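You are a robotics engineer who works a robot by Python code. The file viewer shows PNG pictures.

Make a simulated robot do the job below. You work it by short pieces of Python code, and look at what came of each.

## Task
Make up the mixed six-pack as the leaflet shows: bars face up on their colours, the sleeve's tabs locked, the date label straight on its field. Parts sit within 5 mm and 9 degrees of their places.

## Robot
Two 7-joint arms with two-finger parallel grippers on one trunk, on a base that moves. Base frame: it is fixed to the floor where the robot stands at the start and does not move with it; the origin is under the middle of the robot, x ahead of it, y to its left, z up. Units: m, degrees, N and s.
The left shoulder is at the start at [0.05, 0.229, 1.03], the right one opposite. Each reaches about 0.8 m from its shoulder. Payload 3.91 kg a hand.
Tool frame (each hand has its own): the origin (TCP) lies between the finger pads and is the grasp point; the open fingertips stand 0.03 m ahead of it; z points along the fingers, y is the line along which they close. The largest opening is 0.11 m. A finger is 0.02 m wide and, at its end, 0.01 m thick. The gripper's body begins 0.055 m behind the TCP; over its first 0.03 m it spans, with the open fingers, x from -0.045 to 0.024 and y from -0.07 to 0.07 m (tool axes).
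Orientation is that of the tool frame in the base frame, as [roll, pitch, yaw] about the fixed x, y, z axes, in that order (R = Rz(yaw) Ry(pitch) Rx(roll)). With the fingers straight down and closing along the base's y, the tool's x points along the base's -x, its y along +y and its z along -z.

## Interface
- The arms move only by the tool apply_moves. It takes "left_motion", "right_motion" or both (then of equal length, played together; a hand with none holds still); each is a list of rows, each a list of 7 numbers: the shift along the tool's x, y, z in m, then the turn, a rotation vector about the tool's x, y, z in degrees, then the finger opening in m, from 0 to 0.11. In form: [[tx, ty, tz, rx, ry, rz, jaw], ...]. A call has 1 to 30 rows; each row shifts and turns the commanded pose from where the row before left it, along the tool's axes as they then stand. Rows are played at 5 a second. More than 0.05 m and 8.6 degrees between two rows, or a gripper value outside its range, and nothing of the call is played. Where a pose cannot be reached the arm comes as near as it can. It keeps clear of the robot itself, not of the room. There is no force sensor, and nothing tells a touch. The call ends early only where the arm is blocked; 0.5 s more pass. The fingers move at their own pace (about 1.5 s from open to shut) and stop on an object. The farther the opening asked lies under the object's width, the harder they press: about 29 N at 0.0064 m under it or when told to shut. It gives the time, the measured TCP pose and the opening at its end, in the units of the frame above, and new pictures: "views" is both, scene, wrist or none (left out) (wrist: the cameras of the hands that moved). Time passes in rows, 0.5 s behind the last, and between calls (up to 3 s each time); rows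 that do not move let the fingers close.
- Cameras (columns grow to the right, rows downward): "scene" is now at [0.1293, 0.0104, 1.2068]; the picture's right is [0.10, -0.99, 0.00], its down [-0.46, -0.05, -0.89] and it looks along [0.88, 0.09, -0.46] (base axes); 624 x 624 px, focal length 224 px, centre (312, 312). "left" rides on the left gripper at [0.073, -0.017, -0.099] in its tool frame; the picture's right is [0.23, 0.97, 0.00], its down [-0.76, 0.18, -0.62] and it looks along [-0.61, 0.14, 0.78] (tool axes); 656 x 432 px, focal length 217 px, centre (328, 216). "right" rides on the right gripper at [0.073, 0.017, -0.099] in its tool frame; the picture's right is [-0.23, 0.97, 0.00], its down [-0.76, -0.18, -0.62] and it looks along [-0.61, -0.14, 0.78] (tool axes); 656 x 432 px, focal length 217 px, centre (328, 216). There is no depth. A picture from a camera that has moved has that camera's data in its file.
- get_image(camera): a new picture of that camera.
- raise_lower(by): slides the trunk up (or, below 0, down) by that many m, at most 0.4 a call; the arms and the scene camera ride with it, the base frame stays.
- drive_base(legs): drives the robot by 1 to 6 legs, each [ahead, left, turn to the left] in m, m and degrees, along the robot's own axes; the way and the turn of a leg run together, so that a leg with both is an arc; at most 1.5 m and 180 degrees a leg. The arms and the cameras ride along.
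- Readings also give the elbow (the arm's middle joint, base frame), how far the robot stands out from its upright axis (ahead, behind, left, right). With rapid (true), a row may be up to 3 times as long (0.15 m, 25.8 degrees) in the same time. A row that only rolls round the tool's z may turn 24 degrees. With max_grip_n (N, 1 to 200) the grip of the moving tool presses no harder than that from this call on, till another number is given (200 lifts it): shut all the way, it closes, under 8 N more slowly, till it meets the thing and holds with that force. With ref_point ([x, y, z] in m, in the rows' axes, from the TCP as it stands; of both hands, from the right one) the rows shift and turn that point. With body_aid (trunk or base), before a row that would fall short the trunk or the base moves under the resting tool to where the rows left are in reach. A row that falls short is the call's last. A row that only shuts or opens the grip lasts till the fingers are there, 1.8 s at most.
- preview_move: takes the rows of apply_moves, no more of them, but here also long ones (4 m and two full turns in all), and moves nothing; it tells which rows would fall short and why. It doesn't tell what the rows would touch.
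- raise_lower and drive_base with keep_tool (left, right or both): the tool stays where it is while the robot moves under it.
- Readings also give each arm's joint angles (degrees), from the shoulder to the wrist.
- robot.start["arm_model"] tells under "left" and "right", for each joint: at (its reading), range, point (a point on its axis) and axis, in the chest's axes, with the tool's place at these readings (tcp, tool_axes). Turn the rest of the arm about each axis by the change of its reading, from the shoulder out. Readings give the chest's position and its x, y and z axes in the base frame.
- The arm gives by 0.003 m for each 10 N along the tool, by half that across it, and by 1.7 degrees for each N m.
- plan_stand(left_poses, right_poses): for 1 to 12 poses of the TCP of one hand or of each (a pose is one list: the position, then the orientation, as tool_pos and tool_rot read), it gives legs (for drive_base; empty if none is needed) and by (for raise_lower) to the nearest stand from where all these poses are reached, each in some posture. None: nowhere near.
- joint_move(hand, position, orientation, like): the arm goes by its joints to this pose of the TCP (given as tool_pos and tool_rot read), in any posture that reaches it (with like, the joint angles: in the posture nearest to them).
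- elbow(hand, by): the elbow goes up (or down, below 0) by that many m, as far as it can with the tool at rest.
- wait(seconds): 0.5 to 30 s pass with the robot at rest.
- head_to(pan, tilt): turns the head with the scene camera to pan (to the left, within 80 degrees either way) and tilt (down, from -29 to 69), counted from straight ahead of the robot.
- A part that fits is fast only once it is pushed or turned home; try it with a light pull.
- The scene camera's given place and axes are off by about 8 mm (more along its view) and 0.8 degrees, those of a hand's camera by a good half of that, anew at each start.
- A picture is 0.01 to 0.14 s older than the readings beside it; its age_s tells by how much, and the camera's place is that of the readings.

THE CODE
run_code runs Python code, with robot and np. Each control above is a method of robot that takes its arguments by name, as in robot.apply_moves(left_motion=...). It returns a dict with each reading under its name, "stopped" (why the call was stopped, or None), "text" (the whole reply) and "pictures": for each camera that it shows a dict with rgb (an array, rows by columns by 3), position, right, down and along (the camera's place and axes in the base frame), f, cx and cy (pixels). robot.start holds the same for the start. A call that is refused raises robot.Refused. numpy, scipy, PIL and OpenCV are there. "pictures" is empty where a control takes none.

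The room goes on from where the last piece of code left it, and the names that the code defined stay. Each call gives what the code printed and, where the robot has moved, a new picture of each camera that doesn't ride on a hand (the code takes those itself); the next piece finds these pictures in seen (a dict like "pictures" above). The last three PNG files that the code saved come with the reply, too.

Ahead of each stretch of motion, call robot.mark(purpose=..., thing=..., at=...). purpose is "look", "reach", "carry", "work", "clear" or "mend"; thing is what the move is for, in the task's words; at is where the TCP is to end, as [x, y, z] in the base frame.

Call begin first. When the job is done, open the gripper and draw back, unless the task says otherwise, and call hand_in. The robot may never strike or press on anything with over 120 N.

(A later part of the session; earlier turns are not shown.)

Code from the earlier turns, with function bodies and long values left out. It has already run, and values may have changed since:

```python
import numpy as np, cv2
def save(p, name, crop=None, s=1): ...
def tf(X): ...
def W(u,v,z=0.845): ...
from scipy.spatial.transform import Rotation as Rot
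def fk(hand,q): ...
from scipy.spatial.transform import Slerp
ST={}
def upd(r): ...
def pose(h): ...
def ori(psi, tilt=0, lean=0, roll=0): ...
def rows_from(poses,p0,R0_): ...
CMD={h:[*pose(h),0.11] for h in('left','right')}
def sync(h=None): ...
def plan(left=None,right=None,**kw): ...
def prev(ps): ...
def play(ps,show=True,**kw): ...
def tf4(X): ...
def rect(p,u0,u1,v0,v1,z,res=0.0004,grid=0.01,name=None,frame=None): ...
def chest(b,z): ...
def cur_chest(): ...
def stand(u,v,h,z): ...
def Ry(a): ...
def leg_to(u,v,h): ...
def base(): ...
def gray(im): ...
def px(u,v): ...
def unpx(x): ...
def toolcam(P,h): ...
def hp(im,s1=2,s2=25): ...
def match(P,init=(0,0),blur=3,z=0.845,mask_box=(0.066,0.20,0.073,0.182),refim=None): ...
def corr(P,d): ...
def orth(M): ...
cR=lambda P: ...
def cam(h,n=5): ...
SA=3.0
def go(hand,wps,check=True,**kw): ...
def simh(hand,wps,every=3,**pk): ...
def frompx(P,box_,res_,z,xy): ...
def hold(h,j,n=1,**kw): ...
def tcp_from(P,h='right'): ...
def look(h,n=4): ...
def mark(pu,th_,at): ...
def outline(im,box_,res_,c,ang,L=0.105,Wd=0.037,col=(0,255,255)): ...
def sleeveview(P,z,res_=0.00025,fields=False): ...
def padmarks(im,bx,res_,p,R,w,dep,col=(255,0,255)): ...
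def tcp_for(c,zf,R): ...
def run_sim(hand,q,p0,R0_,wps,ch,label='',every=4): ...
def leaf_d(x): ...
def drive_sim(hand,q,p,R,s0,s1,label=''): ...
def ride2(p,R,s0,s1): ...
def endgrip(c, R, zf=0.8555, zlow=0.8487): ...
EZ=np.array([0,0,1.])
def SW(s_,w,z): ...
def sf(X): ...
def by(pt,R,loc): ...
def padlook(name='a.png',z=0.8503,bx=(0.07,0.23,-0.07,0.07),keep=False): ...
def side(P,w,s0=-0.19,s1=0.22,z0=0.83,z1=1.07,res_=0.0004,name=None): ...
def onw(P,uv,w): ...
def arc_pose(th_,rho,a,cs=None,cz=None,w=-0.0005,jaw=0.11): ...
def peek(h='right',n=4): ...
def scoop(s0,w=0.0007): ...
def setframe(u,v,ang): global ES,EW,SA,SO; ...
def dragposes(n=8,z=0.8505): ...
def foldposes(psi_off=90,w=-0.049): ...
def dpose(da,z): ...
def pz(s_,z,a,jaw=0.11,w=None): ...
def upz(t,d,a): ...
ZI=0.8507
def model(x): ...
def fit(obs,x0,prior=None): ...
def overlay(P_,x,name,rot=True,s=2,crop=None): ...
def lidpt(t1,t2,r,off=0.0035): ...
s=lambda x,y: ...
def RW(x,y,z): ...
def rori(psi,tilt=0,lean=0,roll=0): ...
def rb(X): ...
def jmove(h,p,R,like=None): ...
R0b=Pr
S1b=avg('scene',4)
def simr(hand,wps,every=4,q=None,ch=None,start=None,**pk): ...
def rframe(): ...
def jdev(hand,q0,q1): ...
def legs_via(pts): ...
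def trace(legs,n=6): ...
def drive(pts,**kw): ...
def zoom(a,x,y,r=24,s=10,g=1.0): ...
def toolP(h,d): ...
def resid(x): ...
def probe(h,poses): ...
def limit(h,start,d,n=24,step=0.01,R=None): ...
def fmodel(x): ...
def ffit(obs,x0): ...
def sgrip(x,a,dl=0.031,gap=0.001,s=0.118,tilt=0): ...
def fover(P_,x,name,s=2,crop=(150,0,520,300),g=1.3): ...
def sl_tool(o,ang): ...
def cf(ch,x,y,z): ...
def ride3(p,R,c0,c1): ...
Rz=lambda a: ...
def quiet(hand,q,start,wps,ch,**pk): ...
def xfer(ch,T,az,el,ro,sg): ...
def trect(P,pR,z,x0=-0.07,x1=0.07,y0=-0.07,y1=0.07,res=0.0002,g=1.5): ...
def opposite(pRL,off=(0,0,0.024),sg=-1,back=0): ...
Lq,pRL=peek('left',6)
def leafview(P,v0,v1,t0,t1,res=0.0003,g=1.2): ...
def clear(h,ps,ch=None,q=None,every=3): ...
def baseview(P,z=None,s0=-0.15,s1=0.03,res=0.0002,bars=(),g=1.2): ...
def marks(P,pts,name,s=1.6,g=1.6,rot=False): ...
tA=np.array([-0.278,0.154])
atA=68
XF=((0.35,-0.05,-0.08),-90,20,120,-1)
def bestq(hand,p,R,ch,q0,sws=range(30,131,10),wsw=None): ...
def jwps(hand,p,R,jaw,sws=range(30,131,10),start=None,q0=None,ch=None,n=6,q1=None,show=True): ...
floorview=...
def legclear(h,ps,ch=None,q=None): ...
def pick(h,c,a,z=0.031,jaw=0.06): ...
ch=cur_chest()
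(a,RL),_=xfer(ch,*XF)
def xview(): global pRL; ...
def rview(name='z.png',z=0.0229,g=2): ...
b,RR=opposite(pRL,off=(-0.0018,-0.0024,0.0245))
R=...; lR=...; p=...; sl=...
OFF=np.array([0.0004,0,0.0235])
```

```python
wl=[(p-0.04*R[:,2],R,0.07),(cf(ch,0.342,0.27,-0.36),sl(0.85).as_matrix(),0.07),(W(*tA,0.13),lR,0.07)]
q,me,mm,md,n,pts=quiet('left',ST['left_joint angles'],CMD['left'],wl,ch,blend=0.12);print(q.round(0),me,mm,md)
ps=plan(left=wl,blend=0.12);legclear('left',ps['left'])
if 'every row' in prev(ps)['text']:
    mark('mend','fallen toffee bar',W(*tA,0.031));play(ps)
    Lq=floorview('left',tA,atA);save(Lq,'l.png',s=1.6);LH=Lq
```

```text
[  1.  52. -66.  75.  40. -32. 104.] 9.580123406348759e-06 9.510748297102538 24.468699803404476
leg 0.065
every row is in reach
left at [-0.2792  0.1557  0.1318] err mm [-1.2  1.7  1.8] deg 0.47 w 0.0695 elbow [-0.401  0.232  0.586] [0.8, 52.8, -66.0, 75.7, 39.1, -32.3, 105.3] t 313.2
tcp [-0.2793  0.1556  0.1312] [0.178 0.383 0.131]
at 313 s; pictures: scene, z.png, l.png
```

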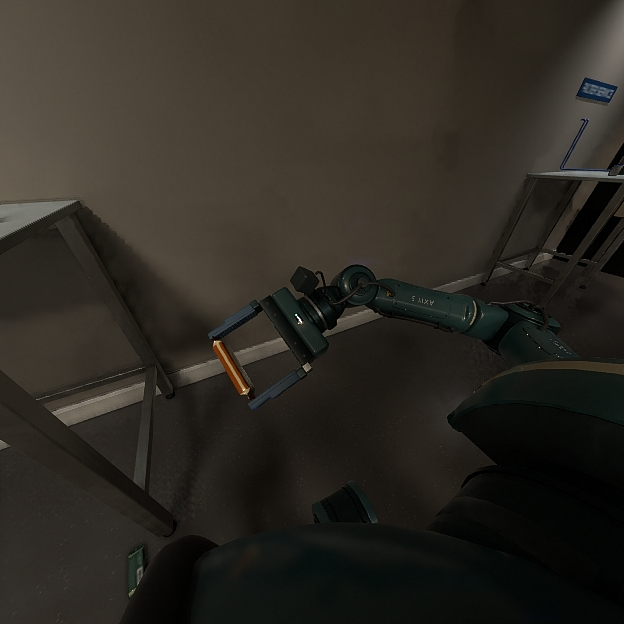

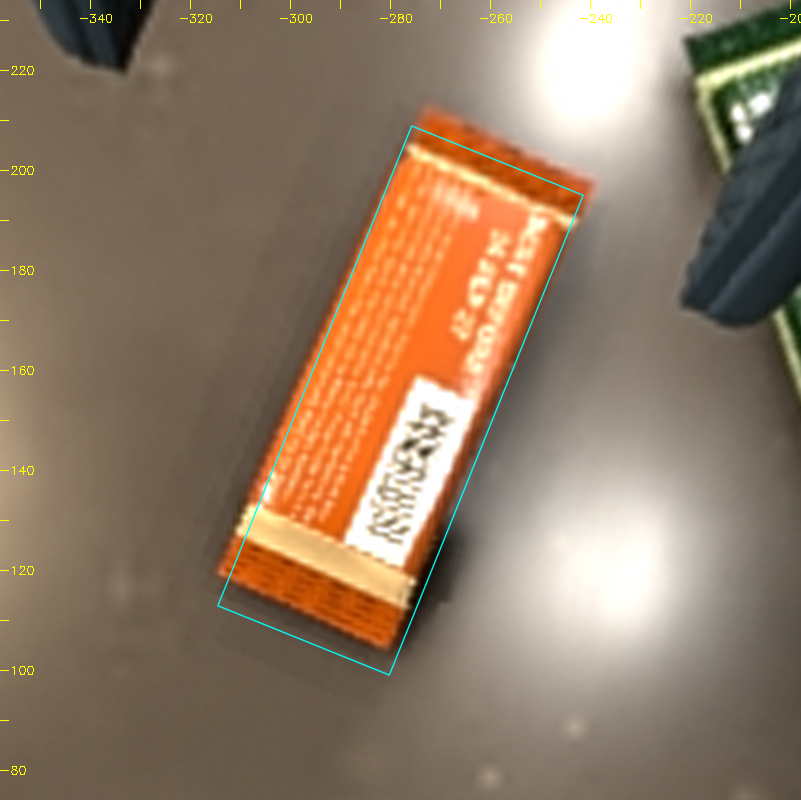

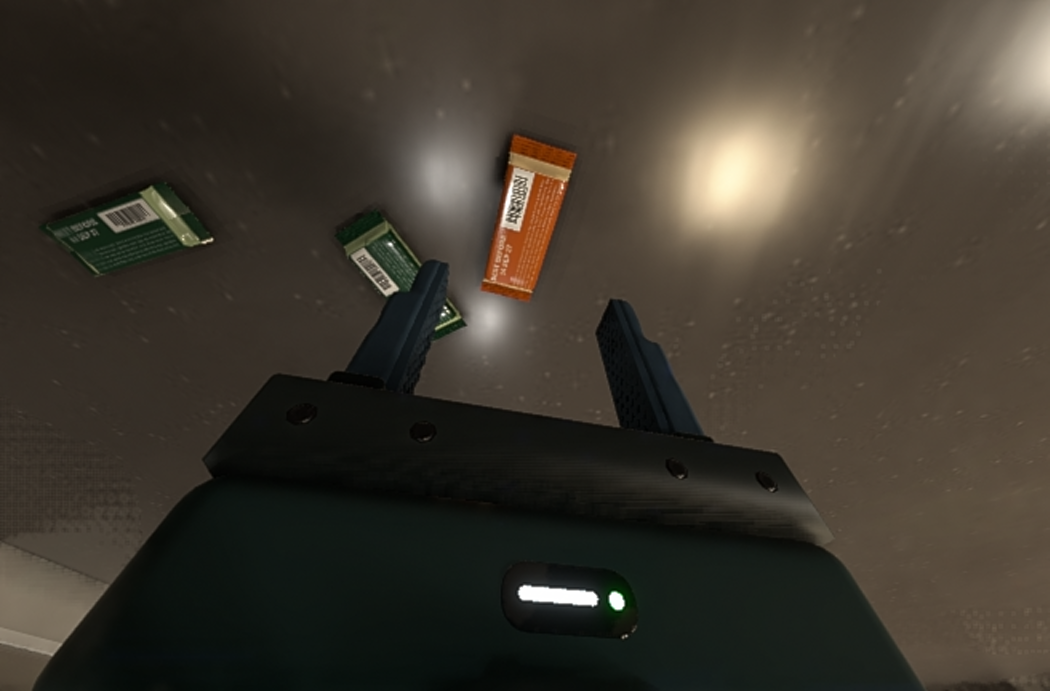

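```python
tA=np.array([-0.2767,0.1587]);atA=66.3
ok=pick('left',tA,atA);print(ok)
if ok:
    p,R,_=CMD['left'];sl=Slerp([0,1],Rot.from_matrix([R,RL]));a2=a-0.07*RL[:,2]
    wl=[(p+EZ*0.10,R,0),(cf(ch,0.33,0.31,-0.33),sl(0.2).as_matrix(),0),(a2,RL,0)];q,ps=simr('left',wl,every=5,blend=0.12);legclear('left',ps);clear('left',ps);t=prev(plan(left=wl,blend=0.12))['text']
rect(LH,-0.26,0.1,0.0,0.27,0.0077,res=0.0004,name='map.png');
```

```text
every row is in reach
left at [-0.2748  0.1585  0.0298] err mm [ 1.9 -0.2 -1.2] deg 0.73 w 0.0593 elbow [-0.358  0.125  0.507] [8.7, 27.3, -69.7, 26.3, 81.2, -17.9, 54.3] t 314.7
left at [-0.2746  0.1585  0.0297] err mm [ 2.1 -0.2 -1.3] deg 0.37 w 0.0365 elbow [-0.358  0.125  0.507] [8.7, 27.6, -70.8, 27.1, 79.0, -17.2, 57.5] t 317.3
True
0 [ 0.183  0.386 -0.739] [  8.  35. -75.  40.  64. -19.  78.] e 0.0000 elb [ 0.09  0.39 -0.26] dq 21
5 [ 0.229  0.362 -0.553] [  6.  68. -67.  99.  42. -35. 107.] e 0.0000 elb [ 0.07  0.51 -0.13] dq 8
10 [ 0.307  0.316 -0.374] [ 17.  85. -59. 124.  61. -39.  97.] e 0.0000 elb [ 0.07  0.54 -0.04] dq 4
15 [ 0.335  0.231 -0.266] [ 20.  91. -56. 133.  95. -15.  58.] e 0.0000 elb [ 0.06  0.54 -0.01] dq 15
20 [ 0.342  0.131 -0.186] [  9.  74. -41. 130. 162. -20. -28.] e 0.0000 elb [ 0.08  0.52 -0.09] dq 6
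25 [ 0.349  0.043 -0.115] [ 20.  46. -42. 119. 157. -39. -39.] e 0.0000 elb [ 0.14  0.44 -0.21] dq 4
26 [ 0.349  0.038 -0.111] [ 21.  44. -42. 118. 157. -40. -39.] e 0.0000 elb [ 0.15  0.44 -0.21] dq 2
maxerr 0.0000 limmargin 2 rows 27
leg 0.069
leaflet 0.280 table 0.124 max u -0.042
every row is in reach
at 317 s; pictures: scene, map.png
```

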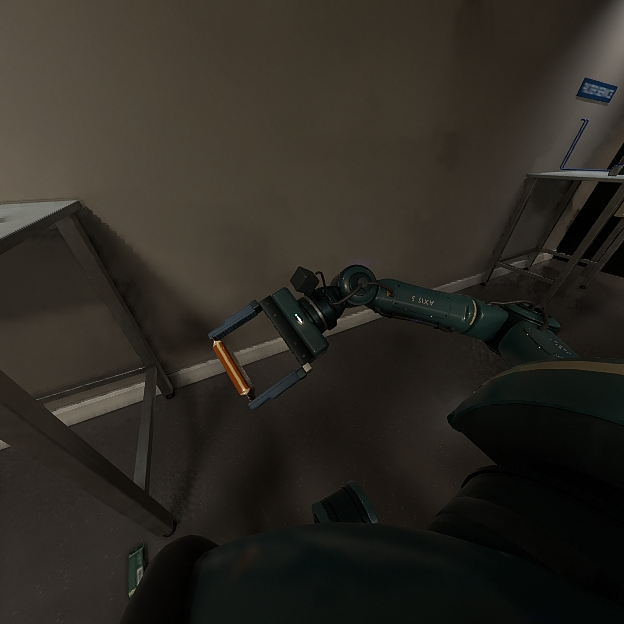

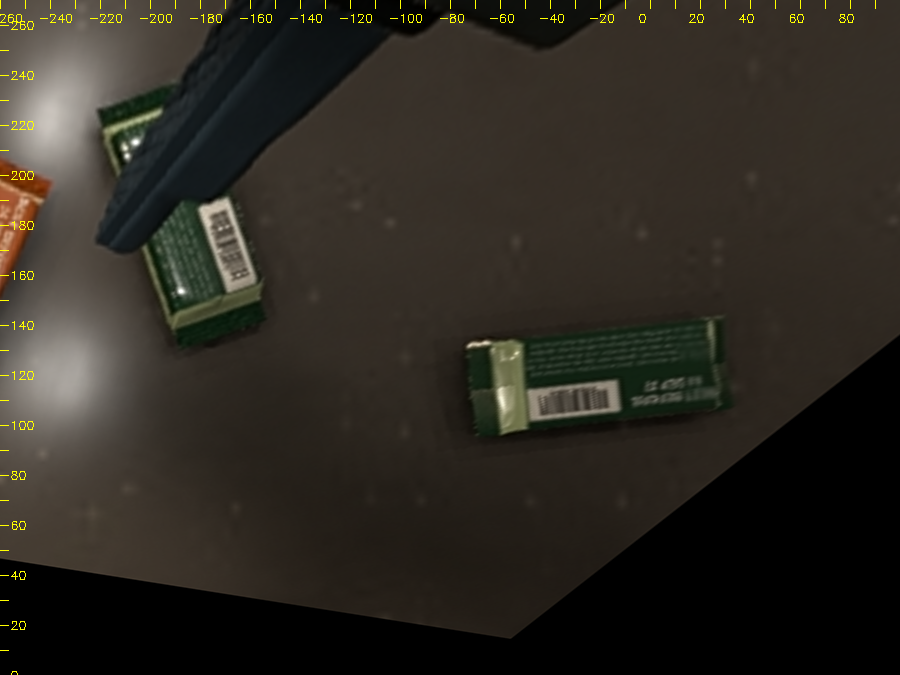

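```python
best=None
for m in[(0.33,0.31,-0.33),(0.34,0.28,-0.33),(0.34,0.28,-0.38),(0.32,0.33,-0.38)]:
    for f_ in(0.05,0.12,0.2,0.3):
        wl=[(p+EZ*0.10,R,0),(cf(ch,*m),sl(f_).as_matrix(),0),(a2,RL,0)];q,me,mm,md,n,pts=quiet('left',ST['left_joint angles'],CMD['left'],wl,ch,blend=0.12)
        if me<1e-3 and q[5]<0 and(best is None or mm>best[0]) and 'every row' in robot.preview_move(left_motion=rows_from(plan(left=wl,blend=0.12)['left'],*CMD['left'][:2])[:30])['text']: best=(mm,m,f_,wl,q)
print(best[:3],best[4].round(0));ps=plan(left=best[3],blend=0.12);legclear('left',ps['left'])
PS=(-0.17,-0.31,55);chP=stand(*PS,1.113)
pr,Rr=ride3(*CMD['right'][:2],ch,chP);hv=tcp_for((0.1665,0.126),0.885,ori(0));print(tf(pr))
wr=[(hv+EZ*0.06,ori(0),0),(hv,ori(0),0)];q,ps2=simr('right',wr,start=(pr,Rr,0),ch=chP,every=4);clear('right',ps2,chP)
```

```text
(np.float64(16.052145037092572), (0.34, 0.28, -0.38), 0.3) [ 15.  39. -35. 118. 147. -43. -31.]
leg 0.063
[ 0.089 -0.065  1.045]
0 [ 0.358 -0.07  -0.071] [ 58.  60. -53. 127. -61.  48. -68.] e 0.0000 elb [ 0.2  -0.49 -0.08] dq 3
4 [ 0.44  -0.051 -0.102] [ 78.  40. -67. 106. -77.  73. -59.] e 0.0000 elb [ 0.29 -0.42 -0.04] dq 6
8 [ 0.527 -0.031 -0.135] [ 90.  17. -81.  74. -87.  92. -66.] e 0.0000 elb [ 0.35 -0.3   0.01] dq 9
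12 [ 0.55  -0.026 -0.205] [ 87.   9. -88.  63. -94.  90. -71.] e 0.0000 elb [ 0.36 -0.26 -0.02] dq 1
maxerr 0.0000 limmargin 17 rows 13
leaflet 0.035 table 0.030 max u 0.408
at 317 s; pictures: scene
```

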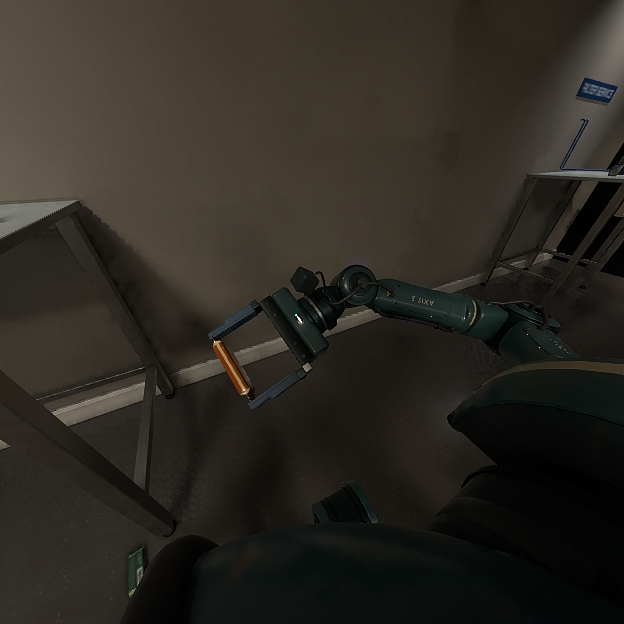

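```python
mark('mend','toffee bars: carry them to the sleeve',hv)
play(ps)
r=upd(robot.raise_lower(by=0.331));sync();print(r['stopped'],'short' in r['text'],ST['chest position'])
def driveclear(route):
    x,y,h=ST['robot x, y, heading'];c0=cur_chest();z=c0[0][2];out={}
    for a_,l_,t_ in legs_via(route):
        for k in range(8):
            for _ in range(10):
                hh=np.radians(h+t_/160);x+=(np.cos(hh)*a_-np.sin(hh)*l_)/80;y+=(np.sin(hh)*a_+np.cos(hh)*l_)/80;h+=t_/80
            c1=chest([x,y,h],z)
            for hd in('left','right'):
                p,R=ride3(*pose(hd),c0,c1);pts=fk(hd,ST[hd+'_joint angles'])[2]@c1[1].T+c1[0]
                K=[(p+R@np.array(k_),0.005) for k_ in([0.1,0.035,-0.1],[0.1,-0.035,-0.1],[0,0.065,0.03],[0,-0.065,0.03],[0.024,0.085,-0.1],[0.024,-0.085,-0.1],[-0.045,0.085,-0.1],[-0.045,-0.085,-0.1],[0.055,0,0.025],[-0.055,0,0.025])]
                K+=[(pts[3]+(pts[5]-pts[3])*t,0.055) for t in np.linspace(0,1,8)]+[(pts[1]+(pts[3]-pts[1])*t,0.08) for t in np.linspace(0,1,6)]
                for X,r_ in K:
                    u,v,zz=tf4(X)
                    ds={'top':np.linalg.norm([max(-0.005-u,0),max(-v,0),max(zz-0.848,0.76-zz,0)]),'leg':np.linalg.norm([max(0.02-u,u-0.06,0),max(0.02-v,v-0.06,0),max(zz-0.8,0)]),'leaf':leaf_d((u,v,zz)),'wall':0.615-u,
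                        'pack':np.linalg.norm([max(0.05-u,u-0.39,0),max(0.07-v,v-0.18,0),max(zz-0.90,0.85-zz,0)]),'conv':np.linalg.norm([max(u+0.5,0),max(v+0.65,0),max(zz-1.05,0)])}
                    for n_,d in ds.items(): out[hd[0]+n_]=min(out.get(hd[0]+n_,9),round(d-r_,3))
    print({k:float(v) for k,v in out.items() if v<0.15})
driveclear([PS]);trace(legs_via([PS]))
```

```text
left at [-0.0929 -0.1781  0.6758] err mm [0.8 2.2 1.1] deg 0.53 w 0.0365 elbow [-0.342  0.172  0.538] [11.7, 35.5, -29.4, 118.7, 140.6, -46.0, -25.8] t 322.8
None False [0.1697, -0.4493, 1.1152]
{'ltop': 0.048, 'lleg': 0.103, 'lpack': 0.052, 'rtop': 0.147, 'rpack': 0.14}
[-0.4   -0.265] 11 | [-0.358 -0.288] 20 | [-0.313 -0.304] 29 | [-0.266 -0.314] 38 | [-0.218 -0.316] 46 | [-0.17 -0.31] 55 |
at 327 s; pictures: scene
```

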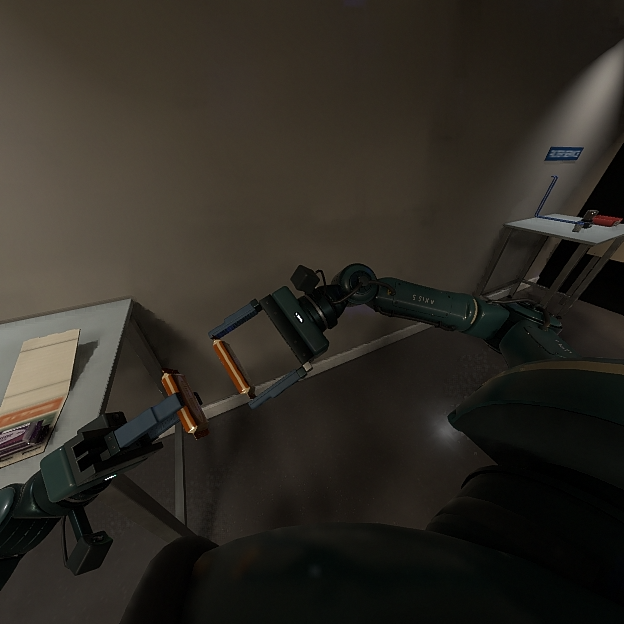

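```python
drive([PS]);upd(robot.head_to(pan=-5,tilt=38))
R0t=ori(SA);hv=SW(-0.0218,0,0.885)-R0t@OFF
wr=[(hv+EZ*0.065,R0t,0),(hv,R0t,0)];ps=plan(right=wr)
pl,Rl=pose('left');bar=[pl+Rl@[x,0,0.025] for x in(-0.05,0,0.05)]
print('to left bar',min(np.linalg.norm(p+R@np.array(k)-b_) for p,R,_ in ps['right'] for k in([0.095,0.017,-0.1],[0,0.06,0.03],[0,-0.06,0.03],[0,0,0.03],[0,0.09,-0.1],[0,-0.09,-0.1]) for b_ in bar).round(3))
if 'every row' in prev(ps)['text']:
    play(ps)
    Rq=look('right',8);print(sf(CMD['right'][0]+CMD['right'][1]@OFF))
    save(np.hstack([baseview(Rq,res=0.00025),baseview(Rq,z=ZI+0.023,res=0.00025)]),'z.png');rview('z2.png',z=0.0235,g=1.2);save(np.rot90(Rq['rgb'],2),'r.png',s=1.5)
```

```text
None (array([-0.176, -0.317]), 54.6) t 330.1 [0.412, 0.295, 0.475, 0.564]
to left bar 0.062
every row is in reach
right at [0.1684 0.125  0.9089] err mm [ 1.5 -0.8  0.4] deg 0.22 w 0.1034 elbow [ 0.238 -0.168  1.096] [86.9, 7.5, -87.4, 60.5, -93.7, 90.5, -72.6] t 334.3
[-2.210e-02  3.000e-04  8.861e-01]
at 334 s; pictures: scene, z.png, z2.png, r.png
```

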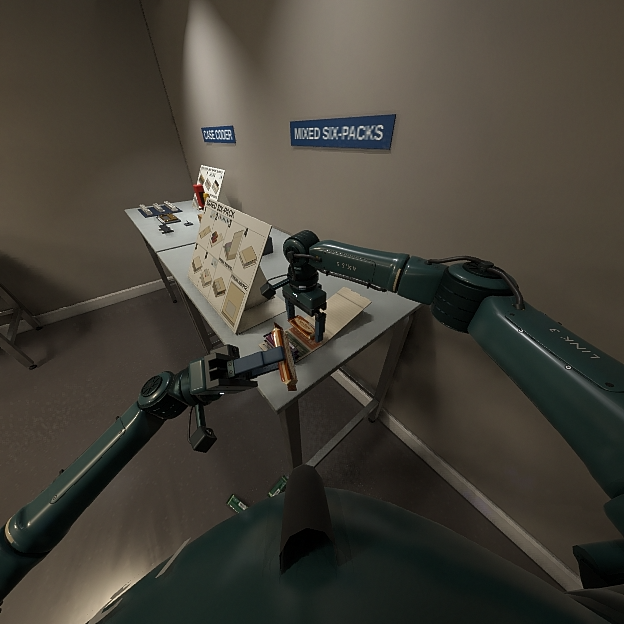

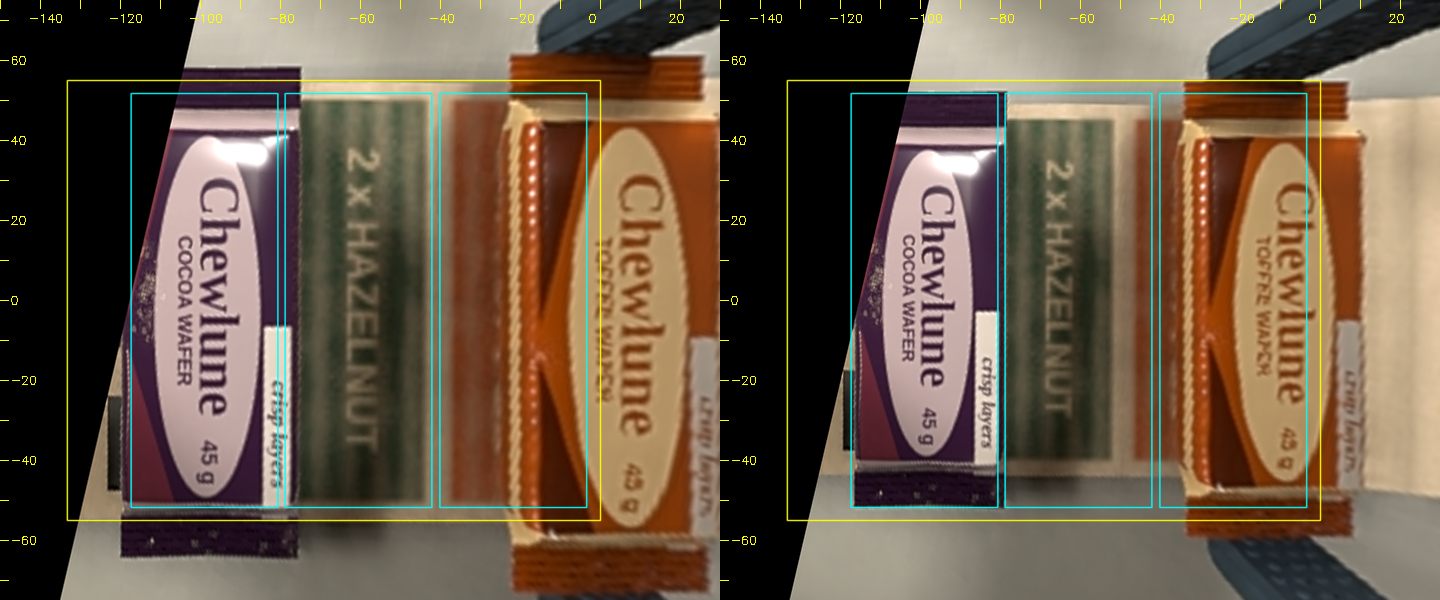

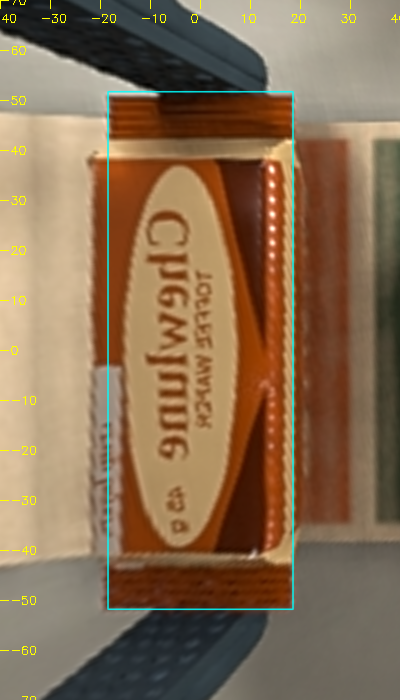

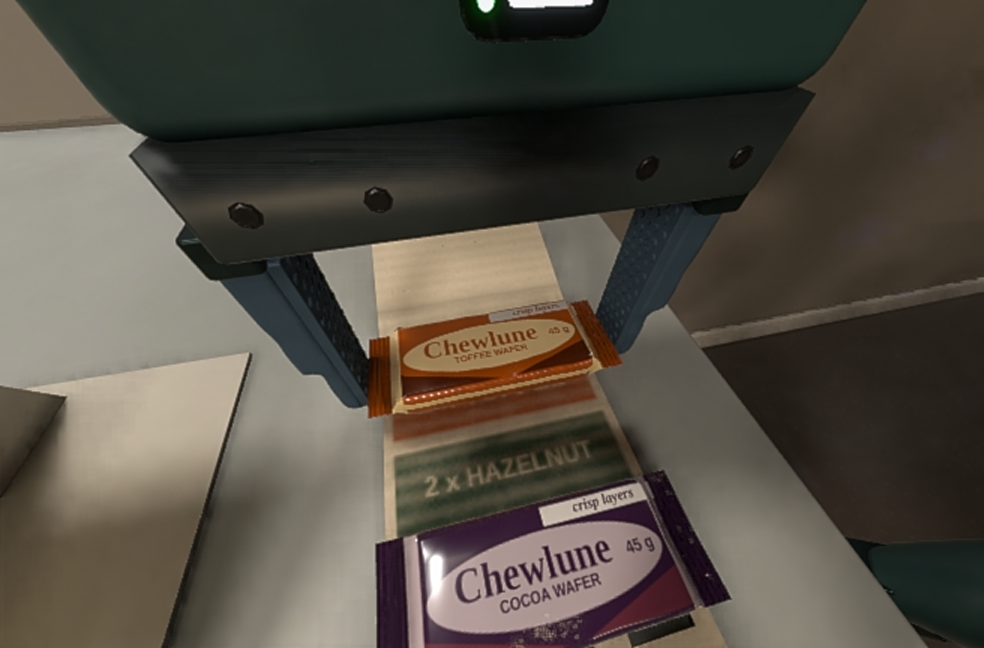

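```python
def setdown(s_,w,zf,R):
    tgt=SW(s_,w,zf)-R@OFF
    go('right',[(tgt+EZ*0.008,R,0,0.015),(tgt,R,0,0.006)],blend=0.004)
    Rq,pRR=peek('right',4);print('bar at',sf(pRR[0]+pRR[1]@OFF));return Rq,tgt
Rq,tgt=setdown(-0.0212,0.0,0.8588,R0t)
hold('right',0.11)
mark('clear','toffee bar',tgt+EZ*0.06)
ch=cur_chest();(a,RL),_=xfer(ch,*XF);b,RR=opposite((a,RL),off=(0,0,0.0255),back=0.045)
wr=[(tgt+EZ*0.02,R0t,0.11,0.015),(tgt+EZ*0.06,R0t,0.11)];go('right',wr)
Rq=look('right',8);save(np.hstack([baseview(Rq,res=0.00025),baseview(Rq,z=ZI+0.0077,res=0.00025)]),'z.png')
p,R,_=CMD['right'];sl=Slerp([0,1],Rot.from_matrix([R,RR]))
wr=[(cf(ch,0.47,-0.10,-0.09),sl(0.4).as_matrix(),0.11),(b-0.03*RR[:,2],RR,0.11),(b,RR,0.11)];q,ps=simr('right',wr,every=4);clear('right',ps)
ps=plan(left=[(a,RL,0)],right=wr);prev(ps)
print('hand gap',[round(min(np.linalg.norm(p+R@np.array(k)-(pl+Rl@[x,0,0.025])) for k in([0.095,0.017,-0.1],[0,0.06,0.03],[0,-0.06,0.03],[0,0.09,-0.1],[0,-0.09,-0.1]) for x in(-0.05,0,0.05)),3) for (p,R,_),(pl,Rl,_2) in zip(ps['right'],ps['left'])])
```

```text
right at [0.1678 0.1254 0.8843] err mm [ 0.3 -0.4  2. ] deg 0.44 w 0.1034 elbow [ 0.239 -0.169  1.085] [84.6, 7.8, -88.6, 60.8, -95.3, 87.7, -72.4] t 335.2
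bar at [-0.0208 -0.0013  0.8597]
right at [0.1682 0.1253 0.8829] err mm [ 0.7 -0.5  0.6] deg 0.3 w 0.1098 elbow [ 0.239 -0.167  1.084] [84.6, 7.7, -88.7, 60.6, -95.3, 87.7, -72.5] t 336.0
right at [0.1689 0.1251 0.9423] err mm [ 1.4 -0.7  0. ] deg 0.37 w 0.1099 elbow [ 0.239 -0.166  1.113] [89.9, 7.8, -86.2, 60.9, -92.3, 93.0, -72.5] t 337.2
0 [ 0.547 -0.032 -0.165] [ 90.  12. -85.  67. -91.  92. -71.] e 0.0000 elb [ 0.36 -0.27  0.  ] dq 6
4 [ 0.458 -0.104 -0.086] [ 83.  44. -67. 101. -74.  82. -65.] e 0.0000 elb [ 0.29 -0.43 -0.02] dq 7
8 [ 0.37  -0.136 -0.053] [ 62.  69. -51. 122. -48.  58. -78.] e 0.0000 elb [ 0.17 -0.51 -0.05] dq 8
11 [ 0.35  -0.115 -0.056] [ 57.  70. -51. 127. -45.  49. -82.] e 0.0000 elb [ 0.16 -0.52 -0.05] dq 2
maxerr 0.0000 limmargin 17 rows 12
leaflet 0.050 table 0.070 max u 0.409
every row is in reach
hand gap [np.float64(0.118), np.float64(0.104), np.float64(0.105), np.float64(0.122), np.float64(0.124), np.float64(0.107), np.float64(0.091), np.float64(0.077), np.float64(0.071), np.float64(0.07), np.float64(0.052), np.float64(0.04)]
at 337 s; pictures: scene, z.png
```

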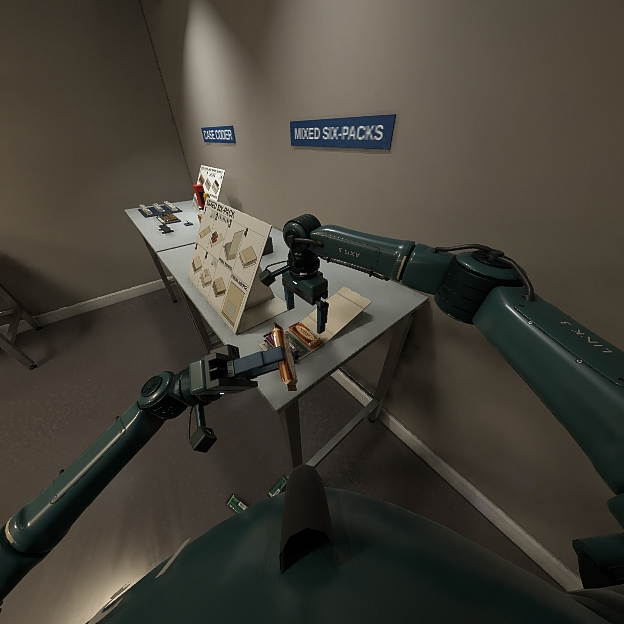

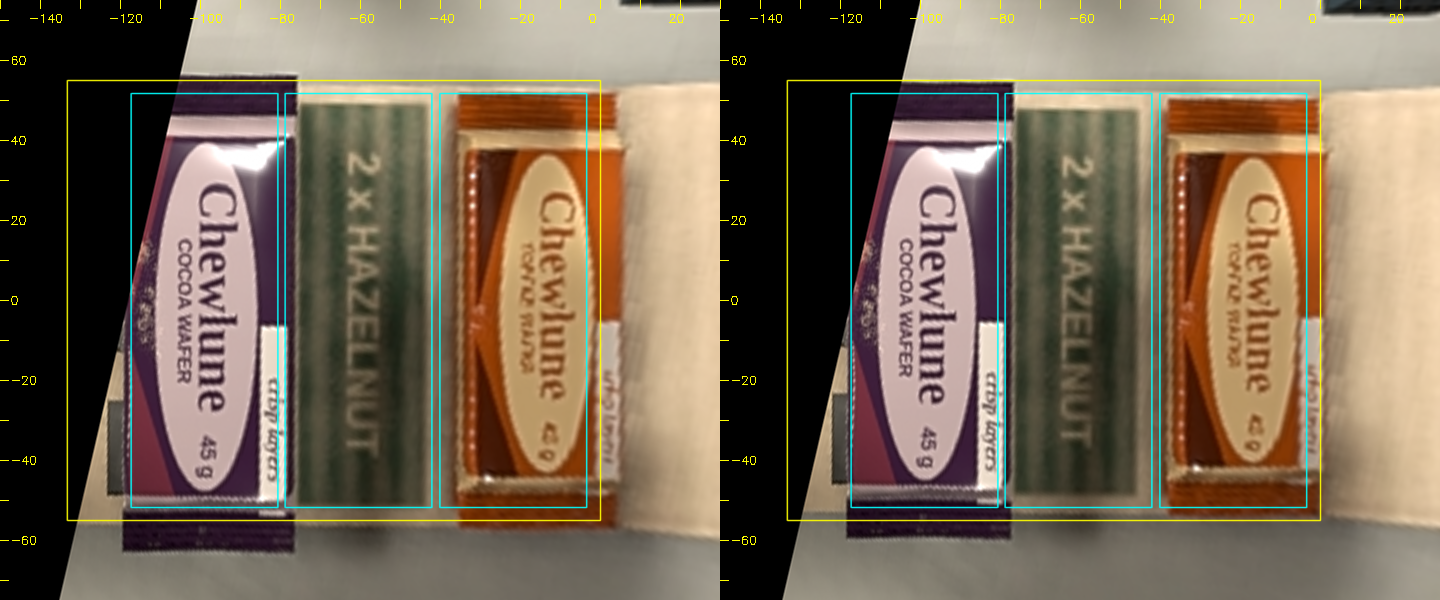

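```python
mark('mend','toffee bar: turn it face up from hand to hand',b);play(ps);xview()
```

```text
left at [ 0.0505 -0.0451  1.028 ] err mm [-1.3 -1.   1.2] deg 0.4 w 0.0365 elbow [-0.375  0.036  0.858] [21.7, 28.7, -40.3, 119.0, 131.8, -34.9, -18.7] t 340.0
right at [ 0.1227 -0.0959  1.0608] err mm [-0.5 -0.8  2. ] deg 0.2 w 0.1099 elbow [ 0.34  -0.483  1.063] [58.8, 70.4, -52.1, 127.3, -44.4, 48.7, -81.2] t 340.0
at 340 s; pictures: scene, z.png
```

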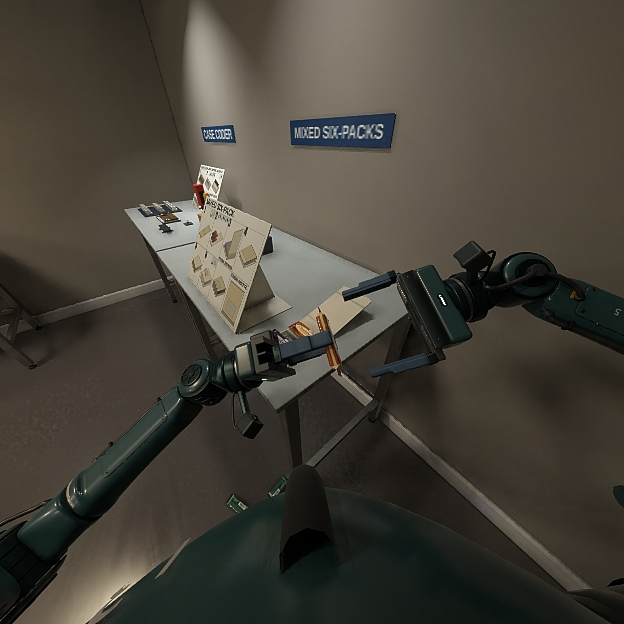

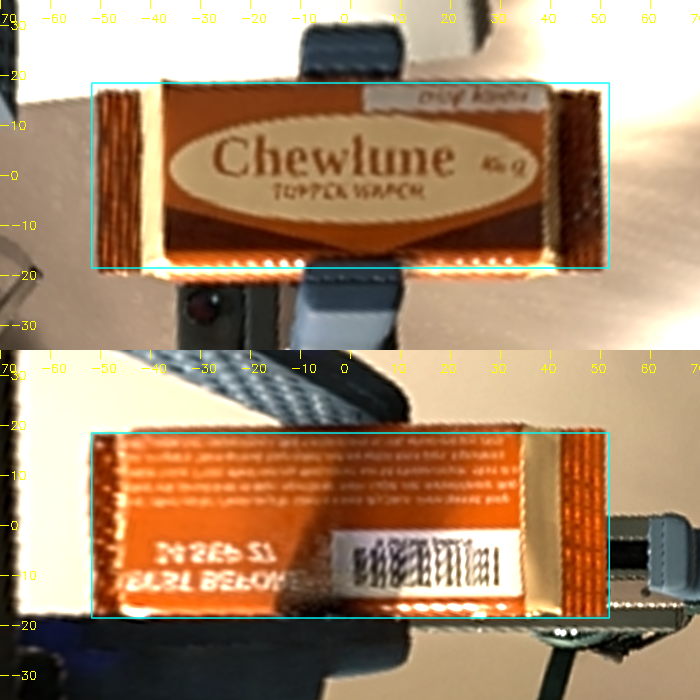

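```python
b,RR=opposite(pRL,off=(-0.0002,0.0,0.0228))
go('right',[(b,RR,0.11,0.015)]);rview('z0.png',g=1.3)
hold('right',0.0,max_grip_n=8)
if 0.100<ST['right_width']<0.1042:
    hold('left',0.06);rview('z2.png',g=1.3)
```

```text
right at [ 0.0875 -0.0685  1.0409] err mm [ 1.2  0.8 -2.3] deg 0.31 w 0.1099 elbow [ 0.341 -0.447  1.045] [60.4, 62.7, -57.5, 128.5, -55.5, 43.1, -73.7] t 341.3
right at [ 0.0886 -0.0697  1.0417] err mm [ 2.3 -0.4 -1.5] deg 0.21 w 0.1034 elbow [ 0.342 -0.445  1.044] [60.3, 62.6, -57.2, 128.2, -55.1, 43.6, -74.3] t 342.0
left at [ 0.0503 -0.0447  1.0281] err mm [-1.5 -0.7  1.3] deg 0.21 w 0.0596 elbow [-0.375  0.039  0.86 ] [22.0, 28.9, -40.4, 119.0, 131.7, -34.9, -18.4] t 342.8
at 343 s; pictures: scene, z0.png, z2.png
```

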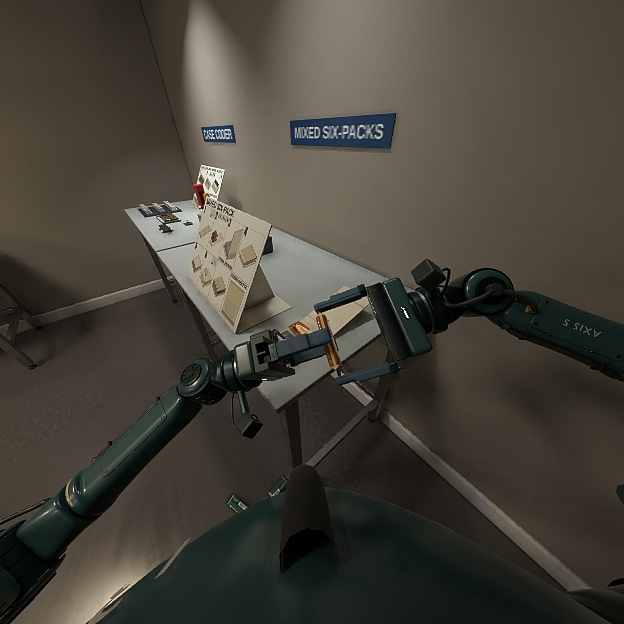

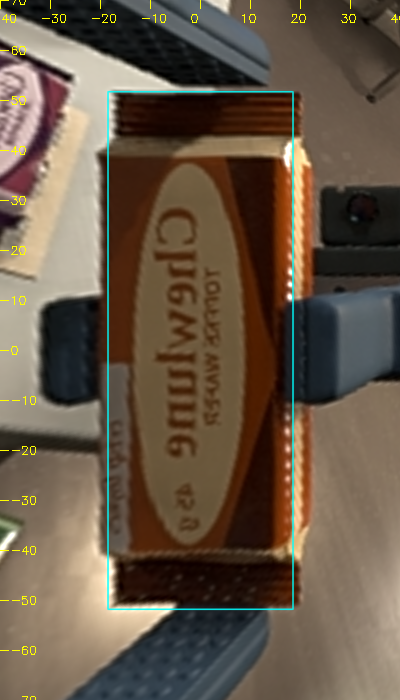

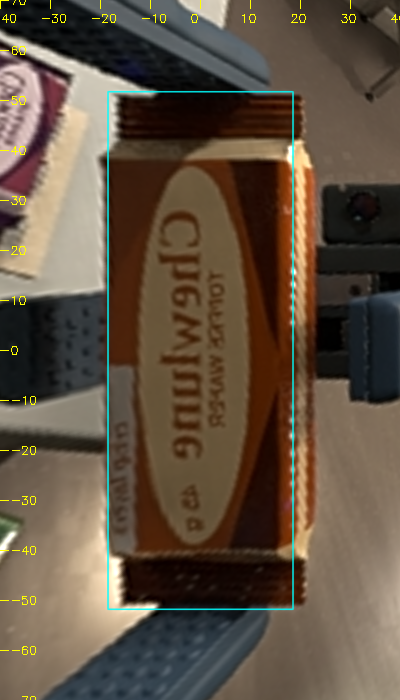

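```python
OFF=np.array([0.0016,0,0.0245])
def tohover(s_,zf,R=None):
    R=ori(SA) if R is None else R;sync();p,Rr,_=CMD['right'];pl,Rl,_=CMD['left'];hv=SW(s_,0,zf)-R@OFF;sl=Slerp([0,1],Rot.from_matrix([Rr,R]))
    wr=[(p-0.04*Rr[:,2],Rr,0),(cf(cur_chest(),0.47,-0.10,-0.08),sl(0.6).as_matrix(),0),(hv+EZ*0.05,R,0),(hv,R,0)]
    q,ps=simr('right',wr,every=0);clear('right',ps)
    ps=plan(left=[(pl-0.07*Rl[:,2],Rl,0.07)],right=wr)
    if 'every row' in prev(ps)['text']:
        play(ps);Rq=look('right',8);print(sf(CMD['right'][0]+CMD['right'][1]@OFF));return Rq
mark('mend','toffee bar: onto its field',SW(-0.0215,0,0.898))
Rq=tohover(-0.0215,0.90)
save(np.hstack([baseview(Rq,res=0.00025),baseview(Rq,z=ZI+0.0077,res=0.00025)]),'z.png');rview('z2.png',z=0.0245,g=1.2);
```

```text
maxerr 0.0000 limmargin 16 rows 14
leaflet 0.035 table 0.046 max u 0.409
every row is in reach
left at [-0.0018 -0.0069  1.0026] err mm [ 1.5 -0.2 -1.6] deg 0.14 w 0.0698 elbow [-0.427  0.02   0.868] [12.3, 35.4, -30.3, 117.8, 140.5, -46.0, -26.2] t 346.2
right at [0.1692 0.1261 0.9247] err mm [0.8 0.3 0.2] deg 0.25 w 0.1036 elbow [ 0.238 -0.168  1.112] [88.4, 7.5, -87.7, 60.2, -92.2, 91.1, -72.9] t 346.2
[-2.240e-02  9.000e-04  9.006e-01]
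at 346 s; pictures: scene, z.png, z2.png
```

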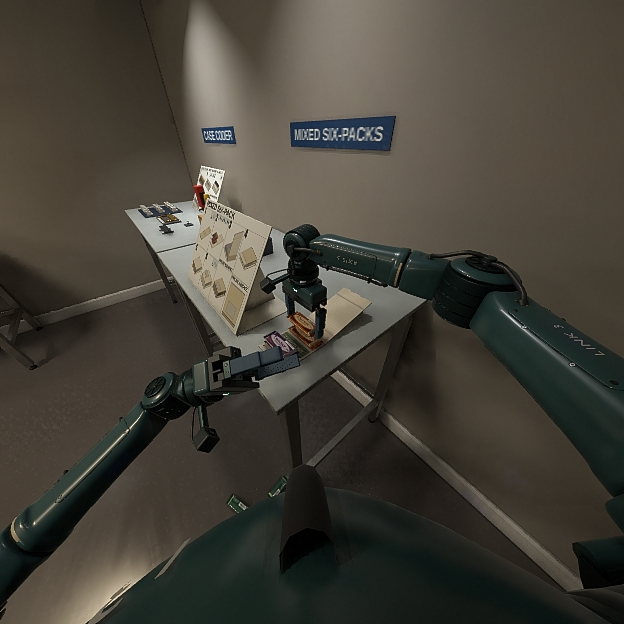

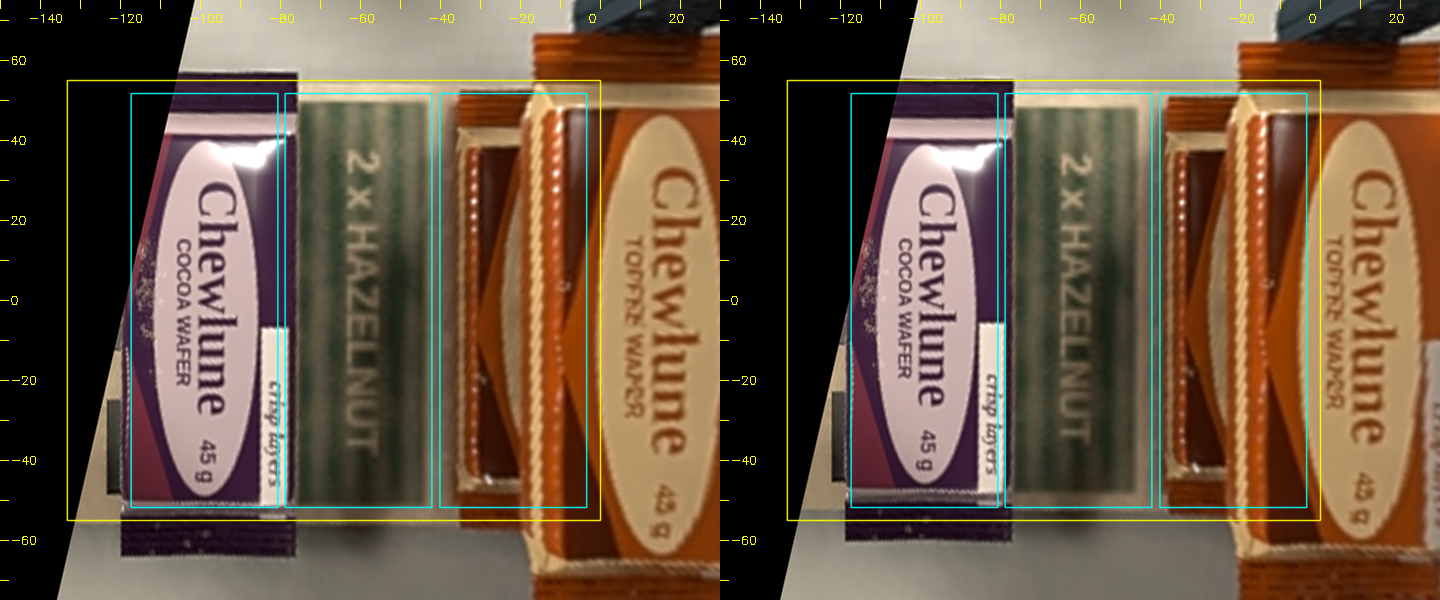

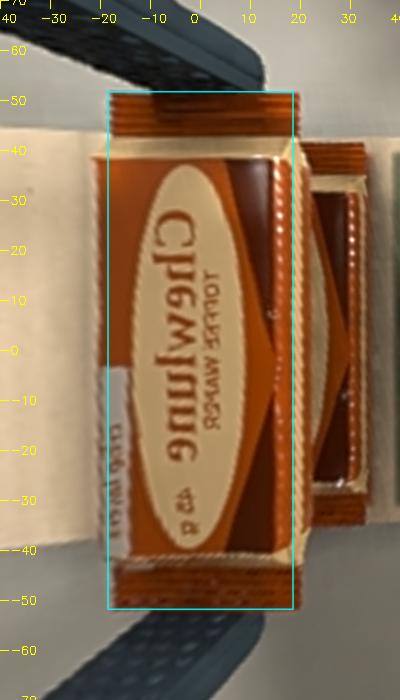

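```python
OFF=np.array([0.0013,0,0.0245])
Rq,tgt=setdown(-0.0215,-0.0002,0.8736,R0t)
hold('right',0.11)
mark('clear','toffee bar',tgt+EZ*0.06)
go('right',[(tgt+EZ*0.02,R0t,0.11,0.015),(tgt+EZ*0.06,R0t,0.11)])
Rq=look('right',8);save(np.hstack([baseview(Rq,res=0.00025),baseview(Rq,z=ZI+0.023,res=0.00025)]),'z.png')
hA=np.array([-0.1875,0.184]);ahA=108.5;hB=np.array([-0.02,0.1195]);ahB=6
# conveyor's near corner, from two earlier views
marks(S1b,[('%.1f,%.1f,%.1f'%(u,v,z),W(u,v,z)) for u in(-0.9,-0.7,-0.5) for v in(-0.65,-0.8) for z in(0.5,0.9)],'b.png')
marks(R0b,[('%.1f,%.1f,%.1f'%(u,v,z),W(u,v,z)) for u in(-0.9,-0.7,-0.5) for v in(-0.65,-0.8) for z in(0.5,0.9)],'c.png')
```

```text
right at [0.169  0.1259 0.8985] err mm [0.9 0.3 0.4] deg 0.22 w 0.1032 elbow [ 0.236 -0.168  1.095] [86.1, 7.8, -88.9, 60.7, -93.8, 88.4, -72.6] t 347.1
bar at [-2.060e-02 -6.000e-04  8.747e-01]
right at [0.1683 0.1257 0.8976] err mm [ 0.2  0.1 -0.5] deg 0.14 w 0.1099 elbow [ 0.236 -0.168  1.095] [86.0, 7.7, -88.9, 60.7, -93.8, 88.3, -72.6] t 347.7
right at [0.1672 0.1238 0.9575] err mm [-0.9 -1.8 -0.6] deg 0.2 w 0.1099 elbow [ 0.237 -0.166  1.126] [91.4, 7.7, -86.3, 61.2, -90.8, 93.8, -72.1] t 348.9
at 349 s; pictures: scene, z.png, b.png, c.png
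```

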